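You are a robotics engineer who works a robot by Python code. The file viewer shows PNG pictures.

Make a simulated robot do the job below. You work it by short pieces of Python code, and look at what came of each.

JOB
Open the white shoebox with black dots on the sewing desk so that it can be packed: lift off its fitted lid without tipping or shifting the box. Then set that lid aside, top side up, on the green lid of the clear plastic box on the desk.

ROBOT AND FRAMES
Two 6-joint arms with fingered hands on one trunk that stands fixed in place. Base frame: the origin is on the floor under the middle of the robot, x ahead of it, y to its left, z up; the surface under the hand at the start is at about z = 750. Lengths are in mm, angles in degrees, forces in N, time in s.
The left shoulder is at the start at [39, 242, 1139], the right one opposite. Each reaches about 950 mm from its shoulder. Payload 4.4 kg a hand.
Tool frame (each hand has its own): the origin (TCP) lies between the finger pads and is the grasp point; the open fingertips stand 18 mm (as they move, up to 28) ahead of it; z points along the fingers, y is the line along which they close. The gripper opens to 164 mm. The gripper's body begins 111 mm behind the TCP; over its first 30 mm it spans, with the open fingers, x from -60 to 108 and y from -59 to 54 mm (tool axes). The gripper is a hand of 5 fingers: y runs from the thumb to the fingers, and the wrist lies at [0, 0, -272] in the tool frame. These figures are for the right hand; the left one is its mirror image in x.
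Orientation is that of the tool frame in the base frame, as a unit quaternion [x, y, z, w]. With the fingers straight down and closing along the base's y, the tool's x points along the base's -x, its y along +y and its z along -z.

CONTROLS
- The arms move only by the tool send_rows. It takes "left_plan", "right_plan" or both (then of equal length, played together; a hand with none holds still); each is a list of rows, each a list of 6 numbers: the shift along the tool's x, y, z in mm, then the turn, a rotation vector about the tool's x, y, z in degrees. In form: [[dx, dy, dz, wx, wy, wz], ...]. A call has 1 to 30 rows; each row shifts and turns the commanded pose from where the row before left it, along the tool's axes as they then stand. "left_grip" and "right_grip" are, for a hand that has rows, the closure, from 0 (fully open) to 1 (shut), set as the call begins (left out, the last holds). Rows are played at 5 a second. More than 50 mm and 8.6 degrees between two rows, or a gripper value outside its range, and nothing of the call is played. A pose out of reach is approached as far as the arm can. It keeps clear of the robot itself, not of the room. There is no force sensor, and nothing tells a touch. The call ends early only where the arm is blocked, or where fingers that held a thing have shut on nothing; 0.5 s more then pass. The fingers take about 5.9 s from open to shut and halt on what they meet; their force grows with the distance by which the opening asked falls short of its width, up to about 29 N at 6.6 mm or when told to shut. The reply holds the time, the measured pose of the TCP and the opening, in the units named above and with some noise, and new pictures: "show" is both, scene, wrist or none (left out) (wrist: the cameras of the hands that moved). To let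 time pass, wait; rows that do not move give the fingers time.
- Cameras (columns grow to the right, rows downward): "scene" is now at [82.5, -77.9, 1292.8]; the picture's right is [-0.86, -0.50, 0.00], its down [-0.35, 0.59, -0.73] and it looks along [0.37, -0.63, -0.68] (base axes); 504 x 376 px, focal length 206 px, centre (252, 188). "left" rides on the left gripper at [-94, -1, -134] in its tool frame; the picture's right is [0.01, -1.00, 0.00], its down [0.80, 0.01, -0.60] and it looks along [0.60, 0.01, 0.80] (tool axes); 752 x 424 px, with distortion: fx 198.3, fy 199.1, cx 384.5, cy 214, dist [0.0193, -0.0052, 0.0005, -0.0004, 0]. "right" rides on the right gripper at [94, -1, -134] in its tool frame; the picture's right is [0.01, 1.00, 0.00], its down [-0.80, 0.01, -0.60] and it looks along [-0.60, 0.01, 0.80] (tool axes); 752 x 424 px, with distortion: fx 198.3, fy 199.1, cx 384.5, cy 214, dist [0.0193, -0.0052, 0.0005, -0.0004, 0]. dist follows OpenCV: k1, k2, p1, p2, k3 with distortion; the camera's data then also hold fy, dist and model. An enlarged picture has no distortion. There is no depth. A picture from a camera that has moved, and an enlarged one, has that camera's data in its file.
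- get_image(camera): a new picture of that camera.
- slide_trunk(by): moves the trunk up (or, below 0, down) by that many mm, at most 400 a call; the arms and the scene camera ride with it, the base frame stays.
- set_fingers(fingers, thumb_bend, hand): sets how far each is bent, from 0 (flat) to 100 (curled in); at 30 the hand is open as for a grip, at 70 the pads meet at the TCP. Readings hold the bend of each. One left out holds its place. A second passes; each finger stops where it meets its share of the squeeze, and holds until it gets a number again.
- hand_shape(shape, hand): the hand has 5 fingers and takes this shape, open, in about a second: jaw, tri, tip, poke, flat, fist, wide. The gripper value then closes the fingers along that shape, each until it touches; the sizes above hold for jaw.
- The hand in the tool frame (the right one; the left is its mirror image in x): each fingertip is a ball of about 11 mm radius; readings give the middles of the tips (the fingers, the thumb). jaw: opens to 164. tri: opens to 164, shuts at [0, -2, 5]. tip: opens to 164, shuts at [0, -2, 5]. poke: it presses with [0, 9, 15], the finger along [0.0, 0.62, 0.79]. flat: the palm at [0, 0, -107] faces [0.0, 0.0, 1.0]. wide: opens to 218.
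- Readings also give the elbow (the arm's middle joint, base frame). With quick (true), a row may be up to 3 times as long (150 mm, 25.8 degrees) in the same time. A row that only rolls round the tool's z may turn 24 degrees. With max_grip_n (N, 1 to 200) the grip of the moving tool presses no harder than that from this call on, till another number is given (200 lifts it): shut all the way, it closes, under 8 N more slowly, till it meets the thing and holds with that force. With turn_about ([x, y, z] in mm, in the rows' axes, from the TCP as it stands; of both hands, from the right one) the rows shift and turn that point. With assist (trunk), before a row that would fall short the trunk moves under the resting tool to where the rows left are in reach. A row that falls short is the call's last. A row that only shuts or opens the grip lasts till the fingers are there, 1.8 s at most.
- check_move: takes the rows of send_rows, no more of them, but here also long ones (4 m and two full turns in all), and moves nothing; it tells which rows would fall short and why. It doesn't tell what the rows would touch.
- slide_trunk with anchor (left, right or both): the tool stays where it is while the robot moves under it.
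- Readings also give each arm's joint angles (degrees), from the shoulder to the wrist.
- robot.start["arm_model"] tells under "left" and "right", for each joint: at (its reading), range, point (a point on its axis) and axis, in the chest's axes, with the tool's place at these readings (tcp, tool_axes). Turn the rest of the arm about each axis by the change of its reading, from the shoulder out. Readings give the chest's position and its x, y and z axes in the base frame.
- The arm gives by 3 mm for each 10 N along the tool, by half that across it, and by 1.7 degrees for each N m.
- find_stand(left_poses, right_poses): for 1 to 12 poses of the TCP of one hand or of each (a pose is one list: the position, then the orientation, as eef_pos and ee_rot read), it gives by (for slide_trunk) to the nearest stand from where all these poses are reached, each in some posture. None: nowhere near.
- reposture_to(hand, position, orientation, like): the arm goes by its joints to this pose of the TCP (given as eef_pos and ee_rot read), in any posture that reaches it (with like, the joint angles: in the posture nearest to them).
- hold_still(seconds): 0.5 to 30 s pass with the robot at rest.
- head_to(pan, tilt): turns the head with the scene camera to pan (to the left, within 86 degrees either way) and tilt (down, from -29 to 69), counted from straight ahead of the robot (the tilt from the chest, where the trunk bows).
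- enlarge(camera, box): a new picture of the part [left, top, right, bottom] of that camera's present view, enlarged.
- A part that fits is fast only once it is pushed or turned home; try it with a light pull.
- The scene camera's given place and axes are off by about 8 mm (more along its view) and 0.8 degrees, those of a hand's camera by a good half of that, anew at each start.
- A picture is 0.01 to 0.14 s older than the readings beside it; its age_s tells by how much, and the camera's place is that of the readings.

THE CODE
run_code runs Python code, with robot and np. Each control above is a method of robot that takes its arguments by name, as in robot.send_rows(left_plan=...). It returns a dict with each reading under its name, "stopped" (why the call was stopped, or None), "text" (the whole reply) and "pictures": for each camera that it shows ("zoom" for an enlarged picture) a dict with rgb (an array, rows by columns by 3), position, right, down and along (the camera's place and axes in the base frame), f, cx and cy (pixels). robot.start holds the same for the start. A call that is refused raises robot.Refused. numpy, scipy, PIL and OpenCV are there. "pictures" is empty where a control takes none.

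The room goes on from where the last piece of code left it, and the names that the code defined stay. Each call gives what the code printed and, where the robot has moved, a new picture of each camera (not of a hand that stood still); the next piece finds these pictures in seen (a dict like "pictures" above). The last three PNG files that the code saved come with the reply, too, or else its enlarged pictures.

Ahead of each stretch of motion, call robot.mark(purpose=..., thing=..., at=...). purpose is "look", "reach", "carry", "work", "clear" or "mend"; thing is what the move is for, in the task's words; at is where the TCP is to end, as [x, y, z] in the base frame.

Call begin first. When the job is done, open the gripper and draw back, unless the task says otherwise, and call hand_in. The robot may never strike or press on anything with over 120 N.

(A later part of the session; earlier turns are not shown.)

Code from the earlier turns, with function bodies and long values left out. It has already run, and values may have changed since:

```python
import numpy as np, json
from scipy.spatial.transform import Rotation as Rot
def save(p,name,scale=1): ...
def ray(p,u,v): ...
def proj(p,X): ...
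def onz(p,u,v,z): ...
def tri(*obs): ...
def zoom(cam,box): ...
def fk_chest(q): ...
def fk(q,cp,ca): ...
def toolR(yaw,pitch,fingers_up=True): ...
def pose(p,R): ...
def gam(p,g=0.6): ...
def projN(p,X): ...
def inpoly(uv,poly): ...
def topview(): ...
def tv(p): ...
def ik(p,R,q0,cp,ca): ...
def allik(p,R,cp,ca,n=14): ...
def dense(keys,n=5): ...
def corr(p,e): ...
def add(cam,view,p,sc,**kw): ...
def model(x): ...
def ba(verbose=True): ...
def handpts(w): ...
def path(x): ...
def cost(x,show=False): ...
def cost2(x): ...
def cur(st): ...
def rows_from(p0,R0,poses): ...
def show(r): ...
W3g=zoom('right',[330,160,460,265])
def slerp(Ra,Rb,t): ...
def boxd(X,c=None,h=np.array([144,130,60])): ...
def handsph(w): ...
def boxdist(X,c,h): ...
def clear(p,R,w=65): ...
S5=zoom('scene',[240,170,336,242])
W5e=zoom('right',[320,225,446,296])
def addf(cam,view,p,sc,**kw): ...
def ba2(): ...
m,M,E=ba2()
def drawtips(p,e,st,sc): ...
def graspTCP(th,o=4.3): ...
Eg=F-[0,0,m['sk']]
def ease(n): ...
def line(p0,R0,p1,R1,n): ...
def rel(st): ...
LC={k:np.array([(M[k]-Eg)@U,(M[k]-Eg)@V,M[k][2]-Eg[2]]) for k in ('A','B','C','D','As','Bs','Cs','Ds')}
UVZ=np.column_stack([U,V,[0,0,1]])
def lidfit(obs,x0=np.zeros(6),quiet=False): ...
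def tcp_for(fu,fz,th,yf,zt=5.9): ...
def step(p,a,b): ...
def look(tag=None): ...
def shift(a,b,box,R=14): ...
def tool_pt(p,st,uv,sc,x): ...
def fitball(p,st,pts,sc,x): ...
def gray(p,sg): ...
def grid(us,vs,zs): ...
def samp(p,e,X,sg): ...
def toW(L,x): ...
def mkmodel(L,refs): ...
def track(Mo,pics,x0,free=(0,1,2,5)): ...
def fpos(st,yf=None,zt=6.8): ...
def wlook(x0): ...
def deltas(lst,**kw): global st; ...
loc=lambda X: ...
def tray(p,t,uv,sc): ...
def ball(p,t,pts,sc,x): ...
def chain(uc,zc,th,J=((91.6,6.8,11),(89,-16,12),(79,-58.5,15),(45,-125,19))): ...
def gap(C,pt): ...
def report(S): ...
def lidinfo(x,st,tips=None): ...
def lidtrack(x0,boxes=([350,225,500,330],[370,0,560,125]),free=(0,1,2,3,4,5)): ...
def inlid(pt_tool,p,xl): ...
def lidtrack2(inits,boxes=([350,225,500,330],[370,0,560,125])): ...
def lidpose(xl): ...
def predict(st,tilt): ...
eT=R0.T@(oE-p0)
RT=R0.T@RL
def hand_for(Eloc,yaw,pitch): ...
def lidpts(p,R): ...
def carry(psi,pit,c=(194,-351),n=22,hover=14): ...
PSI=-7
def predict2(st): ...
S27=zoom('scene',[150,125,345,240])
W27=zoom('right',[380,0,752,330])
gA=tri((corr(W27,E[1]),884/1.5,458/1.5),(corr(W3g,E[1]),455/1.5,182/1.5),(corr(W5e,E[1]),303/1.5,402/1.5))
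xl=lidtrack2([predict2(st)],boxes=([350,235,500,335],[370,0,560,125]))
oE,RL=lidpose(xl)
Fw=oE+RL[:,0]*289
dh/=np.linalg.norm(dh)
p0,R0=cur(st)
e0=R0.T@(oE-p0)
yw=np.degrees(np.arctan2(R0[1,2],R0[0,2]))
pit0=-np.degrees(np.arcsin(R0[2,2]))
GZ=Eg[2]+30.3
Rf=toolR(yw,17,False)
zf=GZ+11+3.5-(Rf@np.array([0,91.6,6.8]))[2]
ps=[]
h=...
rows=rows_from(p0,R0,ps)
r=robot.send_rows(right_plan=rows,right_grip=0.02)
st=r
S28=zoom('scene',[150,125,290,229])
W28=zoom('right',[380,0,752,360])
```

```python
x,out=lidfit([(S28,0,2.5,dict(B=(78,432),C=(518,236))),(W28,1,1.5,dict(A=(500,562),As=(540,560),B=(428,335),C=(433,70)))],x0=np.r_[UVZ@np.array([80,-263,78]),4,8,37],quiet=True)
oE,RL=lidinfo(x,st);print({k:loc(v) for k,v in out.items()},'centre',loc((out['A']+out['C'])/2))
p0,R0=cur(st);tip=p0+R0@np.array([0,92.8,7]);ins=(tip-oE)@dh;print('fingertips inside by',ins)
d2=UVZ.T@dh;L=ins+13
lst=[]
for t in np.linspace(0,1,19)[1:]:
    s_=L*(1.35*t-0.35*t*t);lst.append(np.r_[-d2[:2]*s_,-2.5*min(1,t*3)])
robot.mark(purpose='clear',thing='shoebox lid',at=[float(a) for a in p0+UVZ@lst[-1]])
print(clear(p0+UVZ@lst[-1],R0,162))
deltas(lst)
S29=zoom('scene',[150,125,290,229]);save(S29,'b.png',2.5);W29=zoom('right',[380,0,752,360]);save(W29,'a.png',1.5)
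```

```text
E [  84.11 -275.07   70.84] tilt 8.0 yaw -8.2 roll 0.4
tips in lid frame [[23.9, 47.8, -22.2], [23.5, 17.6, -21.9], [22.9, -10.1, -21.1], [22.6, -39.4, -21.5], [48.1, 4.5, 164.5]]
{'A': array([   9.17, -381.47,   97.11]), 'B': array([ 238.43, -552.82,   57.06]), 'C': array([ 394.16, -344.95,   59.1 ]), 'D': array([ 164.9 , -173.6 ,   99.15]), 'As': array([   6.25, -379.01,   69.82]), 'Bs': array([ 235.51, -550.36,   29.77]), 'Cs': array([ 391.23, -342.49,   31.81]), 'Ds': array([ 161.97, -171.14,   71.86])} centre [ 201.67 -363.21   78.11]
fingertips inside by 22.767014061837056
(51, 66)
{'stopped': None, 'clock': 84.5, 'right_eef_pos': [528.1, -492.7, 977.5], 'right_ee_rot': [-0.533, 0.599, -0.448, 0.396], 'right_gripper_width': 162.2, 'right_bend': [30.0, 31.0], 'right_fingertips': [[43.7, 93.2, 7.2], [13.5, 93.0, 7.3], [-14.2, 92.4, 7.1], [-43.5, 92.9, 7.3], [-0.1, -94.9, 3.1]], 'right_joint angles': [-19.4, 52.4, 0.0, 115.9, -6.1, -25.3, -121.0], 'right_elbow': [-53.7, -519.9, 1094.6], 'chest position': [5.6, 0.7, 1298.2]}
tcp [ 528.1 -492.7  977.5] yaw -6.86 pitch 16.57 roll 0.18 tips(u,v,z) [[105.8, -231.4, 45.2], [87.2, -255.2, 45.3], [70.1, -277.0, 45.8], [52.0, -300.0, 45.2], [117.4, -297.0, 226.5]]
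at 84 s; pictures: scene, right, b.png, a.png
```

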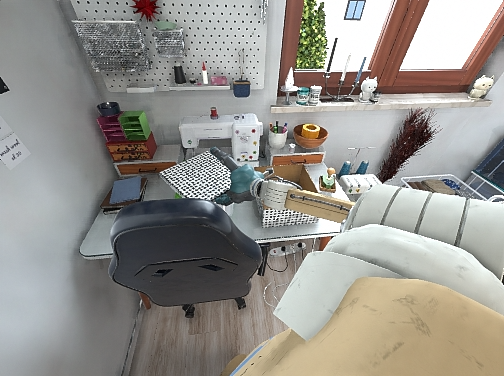

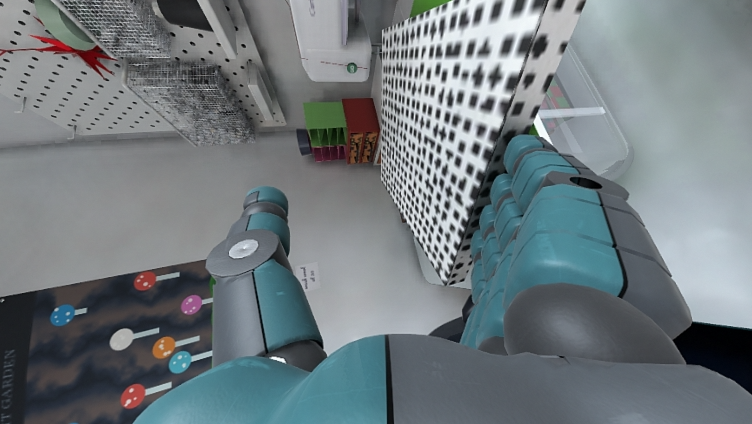

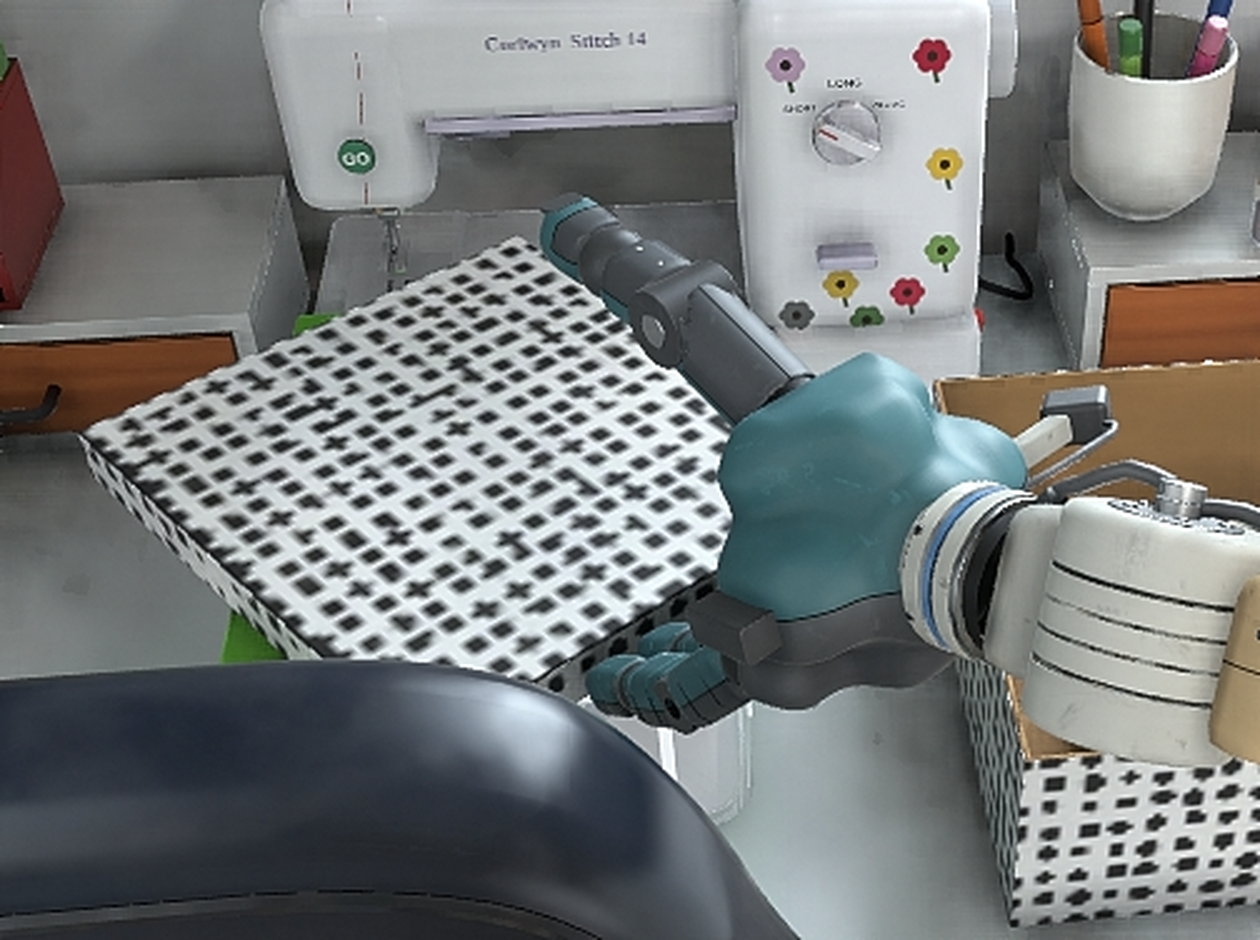

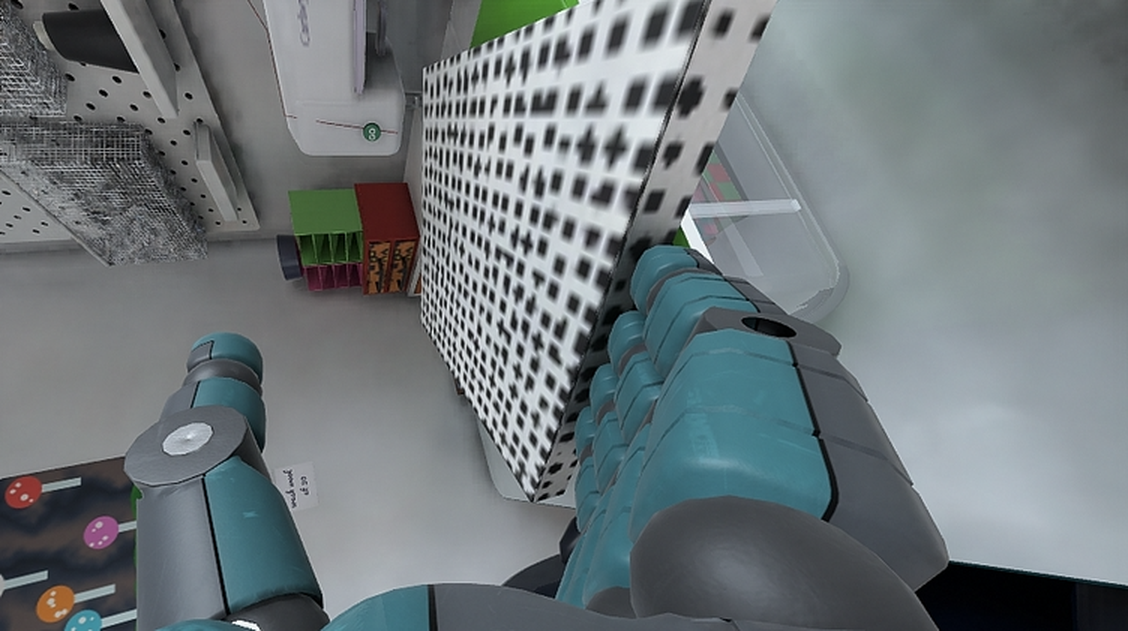

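```python
p0,R0=cur(st);pc_=p0-dh*55+[0,0,10];p1=np.array([432,-545,1075.]);R1=toolR(-22,14,False)
ps=[((1-t)**2*p0+2*t*(1-t)*pc_+t*t*p1,slerp(R0,R1,t*t)) for t in ease(10)]
cl=[clear(p,R,162) for p,R in ps];print(cl,[round(float((p+R@np.array([0,93,7])-p0-R0@np.array([0,93,7]))@dh)) for p,R in ps])
rows=rows_from(p0,R0,ps);c=robot.check_move(right_plan=rows)['text'];print(c[:150])
assert c.startswith('every row') and np.min(cl)>25
robot.mark(purpose='clear',thing='shoebox lid',at=[float(a) for a in p1])
r=robot.send_rows(right_plan=rows,right_grip=0);show(r);st=r
S30=zoom('scene',[145,115,350,245]);save(S30,'b.png',2.5);W30=zoom('right',[380,0,700,300]);save(W30,'a.png',1.5)
S=zoom('scene',[240,170,336,242]);save(S,'c.png',2);print(shift(S5,S,(245,500,400,590)))
```

```text
[(52, 67), (51, 65), (53, 63), (56, 63), (62, 64), (72, 66), (83, 75), (94, 88), (103, 100), (107, 104)] [-3, -11, -23, -36, -49, -60, -70, -78, -82, -84]
every row is in reach
right fingertips at the last pose, as now bent (base frame): [[400.0, -580.0, 980.0], [411.0, -553.0, 980.0], [421.0, -527.0, 98
{'stopped': None, 'clock': 87.2, 'right_eef_pos': [433.1, -543.1, 1067.7], 'right_ee_rot': [-0.443, 0.656, -0.506, 0.342], 'right_gripper_width': 163.2, 'right_bend': [30.0, 31.0], 'right_fingertips': [[43.7, 93.2, 7.2], [13.5, 93.0, 7.3], [-14.2, 92.4, 7.1], [-43.5, 92.9, 7.3], [0.2, -95.8, 2.9]], 'right_joint angles': [-51.7, 109.4, 0.0, 134.5, -31.8, -67.5, -41.8], 'right_elbow': [36.7, -581.1, 1397.5], 'chest position': [7.1, -0.2, 1299.2]}
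[3.11, -0.33, 0.99]
at 87 s; pictures: scene, right, b.png, a.png, c.png
```

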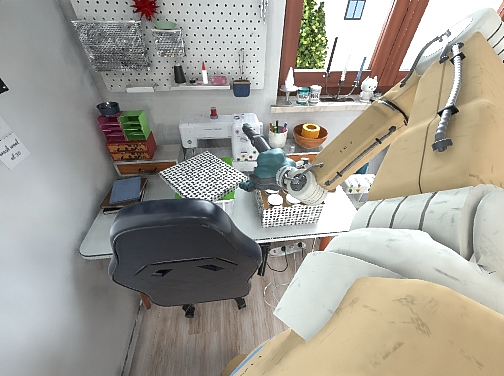

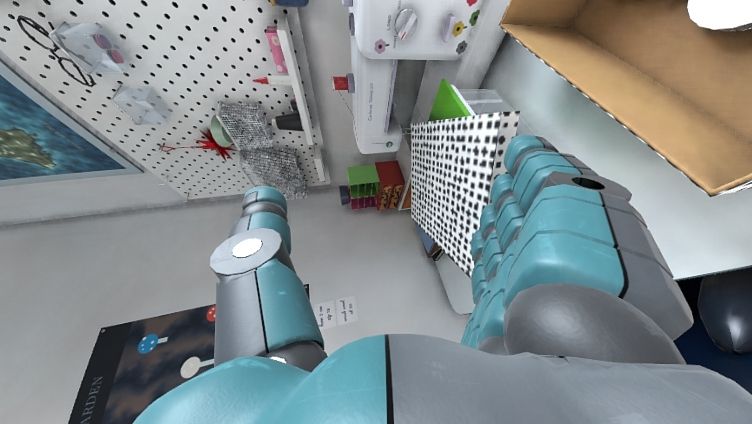

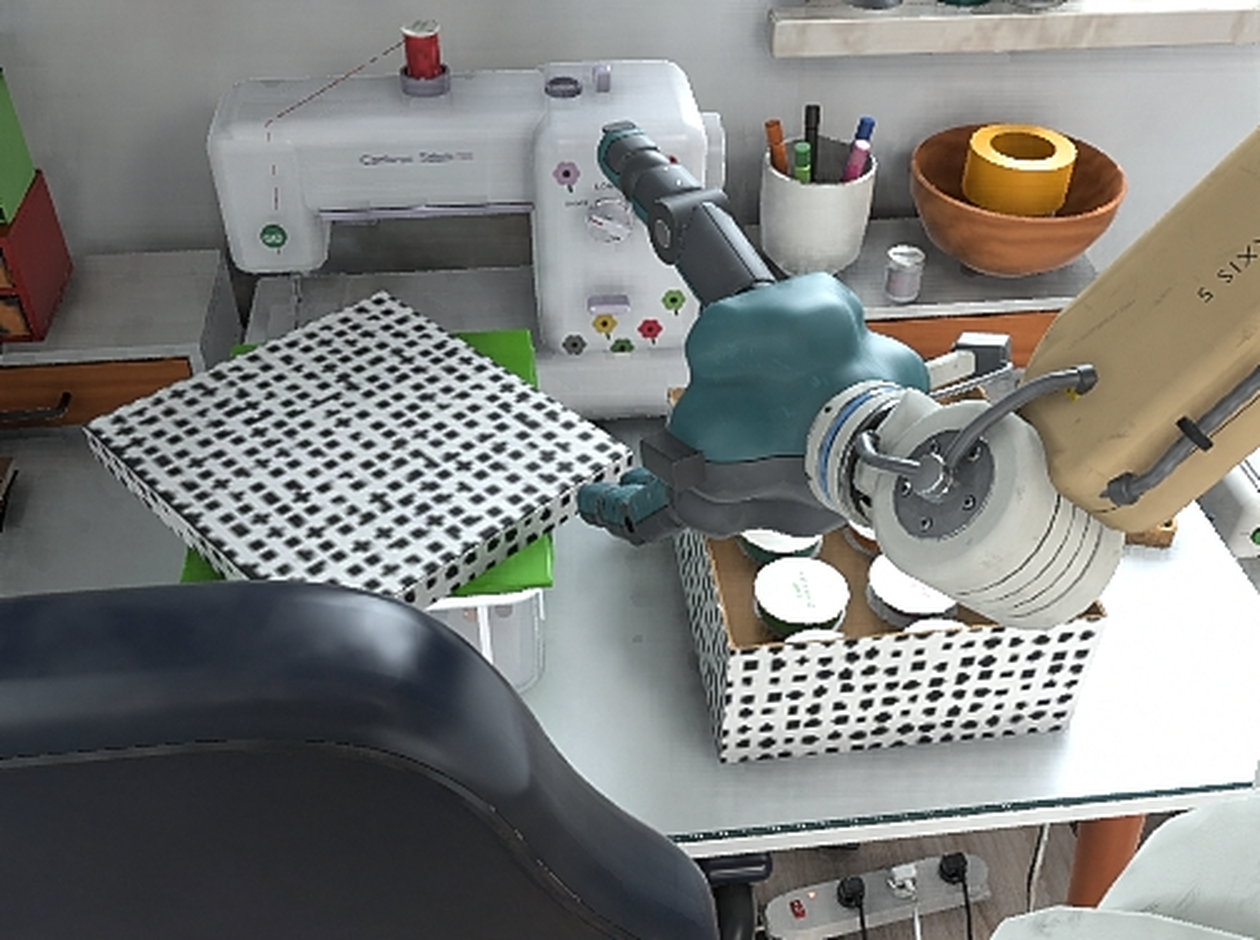

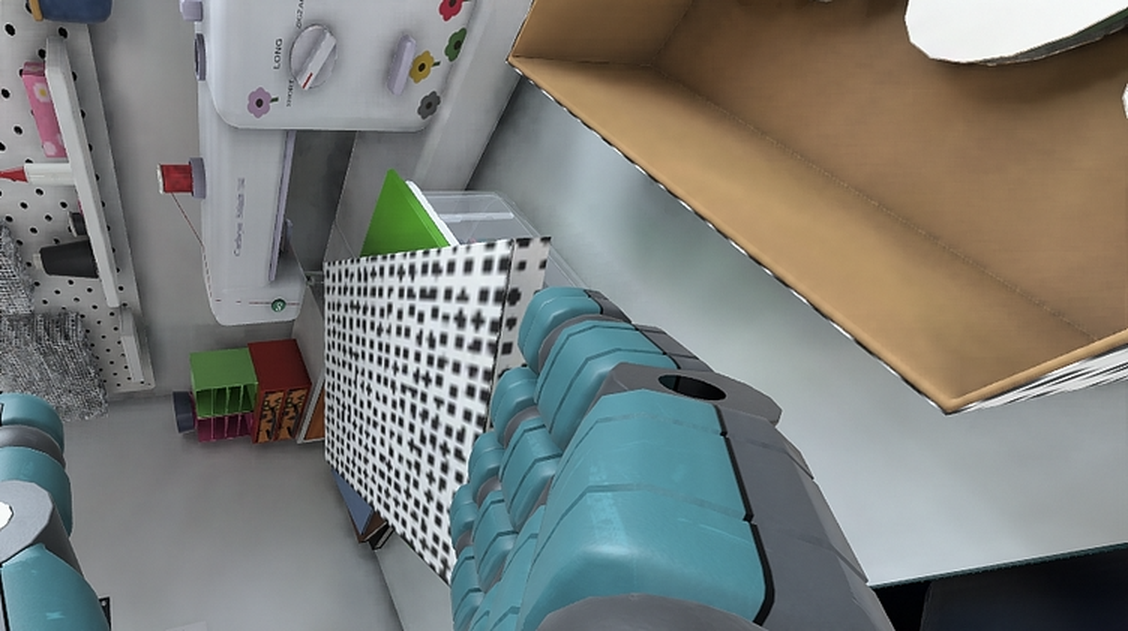

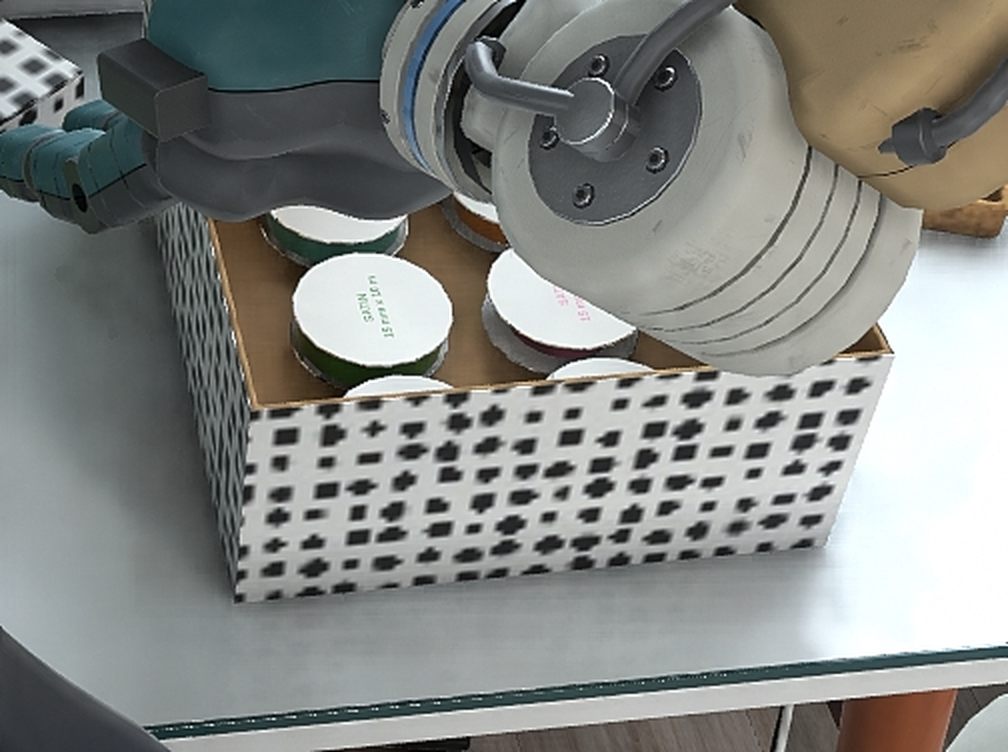

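```python
x,out=lidfit([(S30,0,2.5,dict(B=(83,427),C=(384,290),D=(635,451))),(W30,1,1.5,dict(C=(325,262),D=(511,238),Ds=(552,237),B=(324,457))),(W29,1,1.5,dict(A=(531,503),B=(421,324),C=(423,68)))],x0=np.r_[UVZ@np.array([84,-275,31]),0,0,37],quiet=True)
lidinfo(x,st);print('lid centre',loc((out['As']+out['Cs'])/2),'green centre',loc((M['GA']+M['GC'])/2),{k:loc(out[k]) for k in ('As','Bs','Cs','Ds')})
for a,b in (((234,603),(229,602)),((826,546),(819,549))): print('box corner moved',loc(onz(corr(S,E[0]),a[0]/2,a[1]/2,m['z0']))-loc(onz(corr(S5,E[0]),b[0]/2,b[1]/2,m['z0'])))
print('green corners',[loc(onz(corr(S30,E[0]),u/2.5,v/2.5,m['gz'])) for u,v in ((552,581),(530,330),(231,346))])
```

```text
E [  89.13 -269.85   30.5 ] tilt -0.1 yaw -7.0 roll -0.2
tips in lid frame [[-109.1, 95.0, 104.7], [-101.2, 65.8, 104.8], [-94.2, 39.0, 105.3], [-86.6, 10.7, 104.7], [-55.2, 63.6, 288.4]]
lid centre [ 203.11 -358.67   30.82] green centre [ 221.31 -351.33   29.85] {'As': array([   9.3 , -372.29,   30.91]), 'Bs': array([ 237.27, -549.93,   31.56]), 'Cs': array([ 396.92, -345.06,   30.73]), 'Ds': array([ 168.96, -167.42,   30.08])}
box corner moved [-0.58  1.24  0.  ]
box corner moved [1.43 2.24 0.  ]
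green corners [array([  71.8 , -231.12,   29.85]), array([ 369.38, -230.22,   29.85]), array([ 370.02, -471.63,   29.85])]
at 87 s; pictures: none, as the robot has not moved
```

Request:
hand_in()

```text
Handed in.
```

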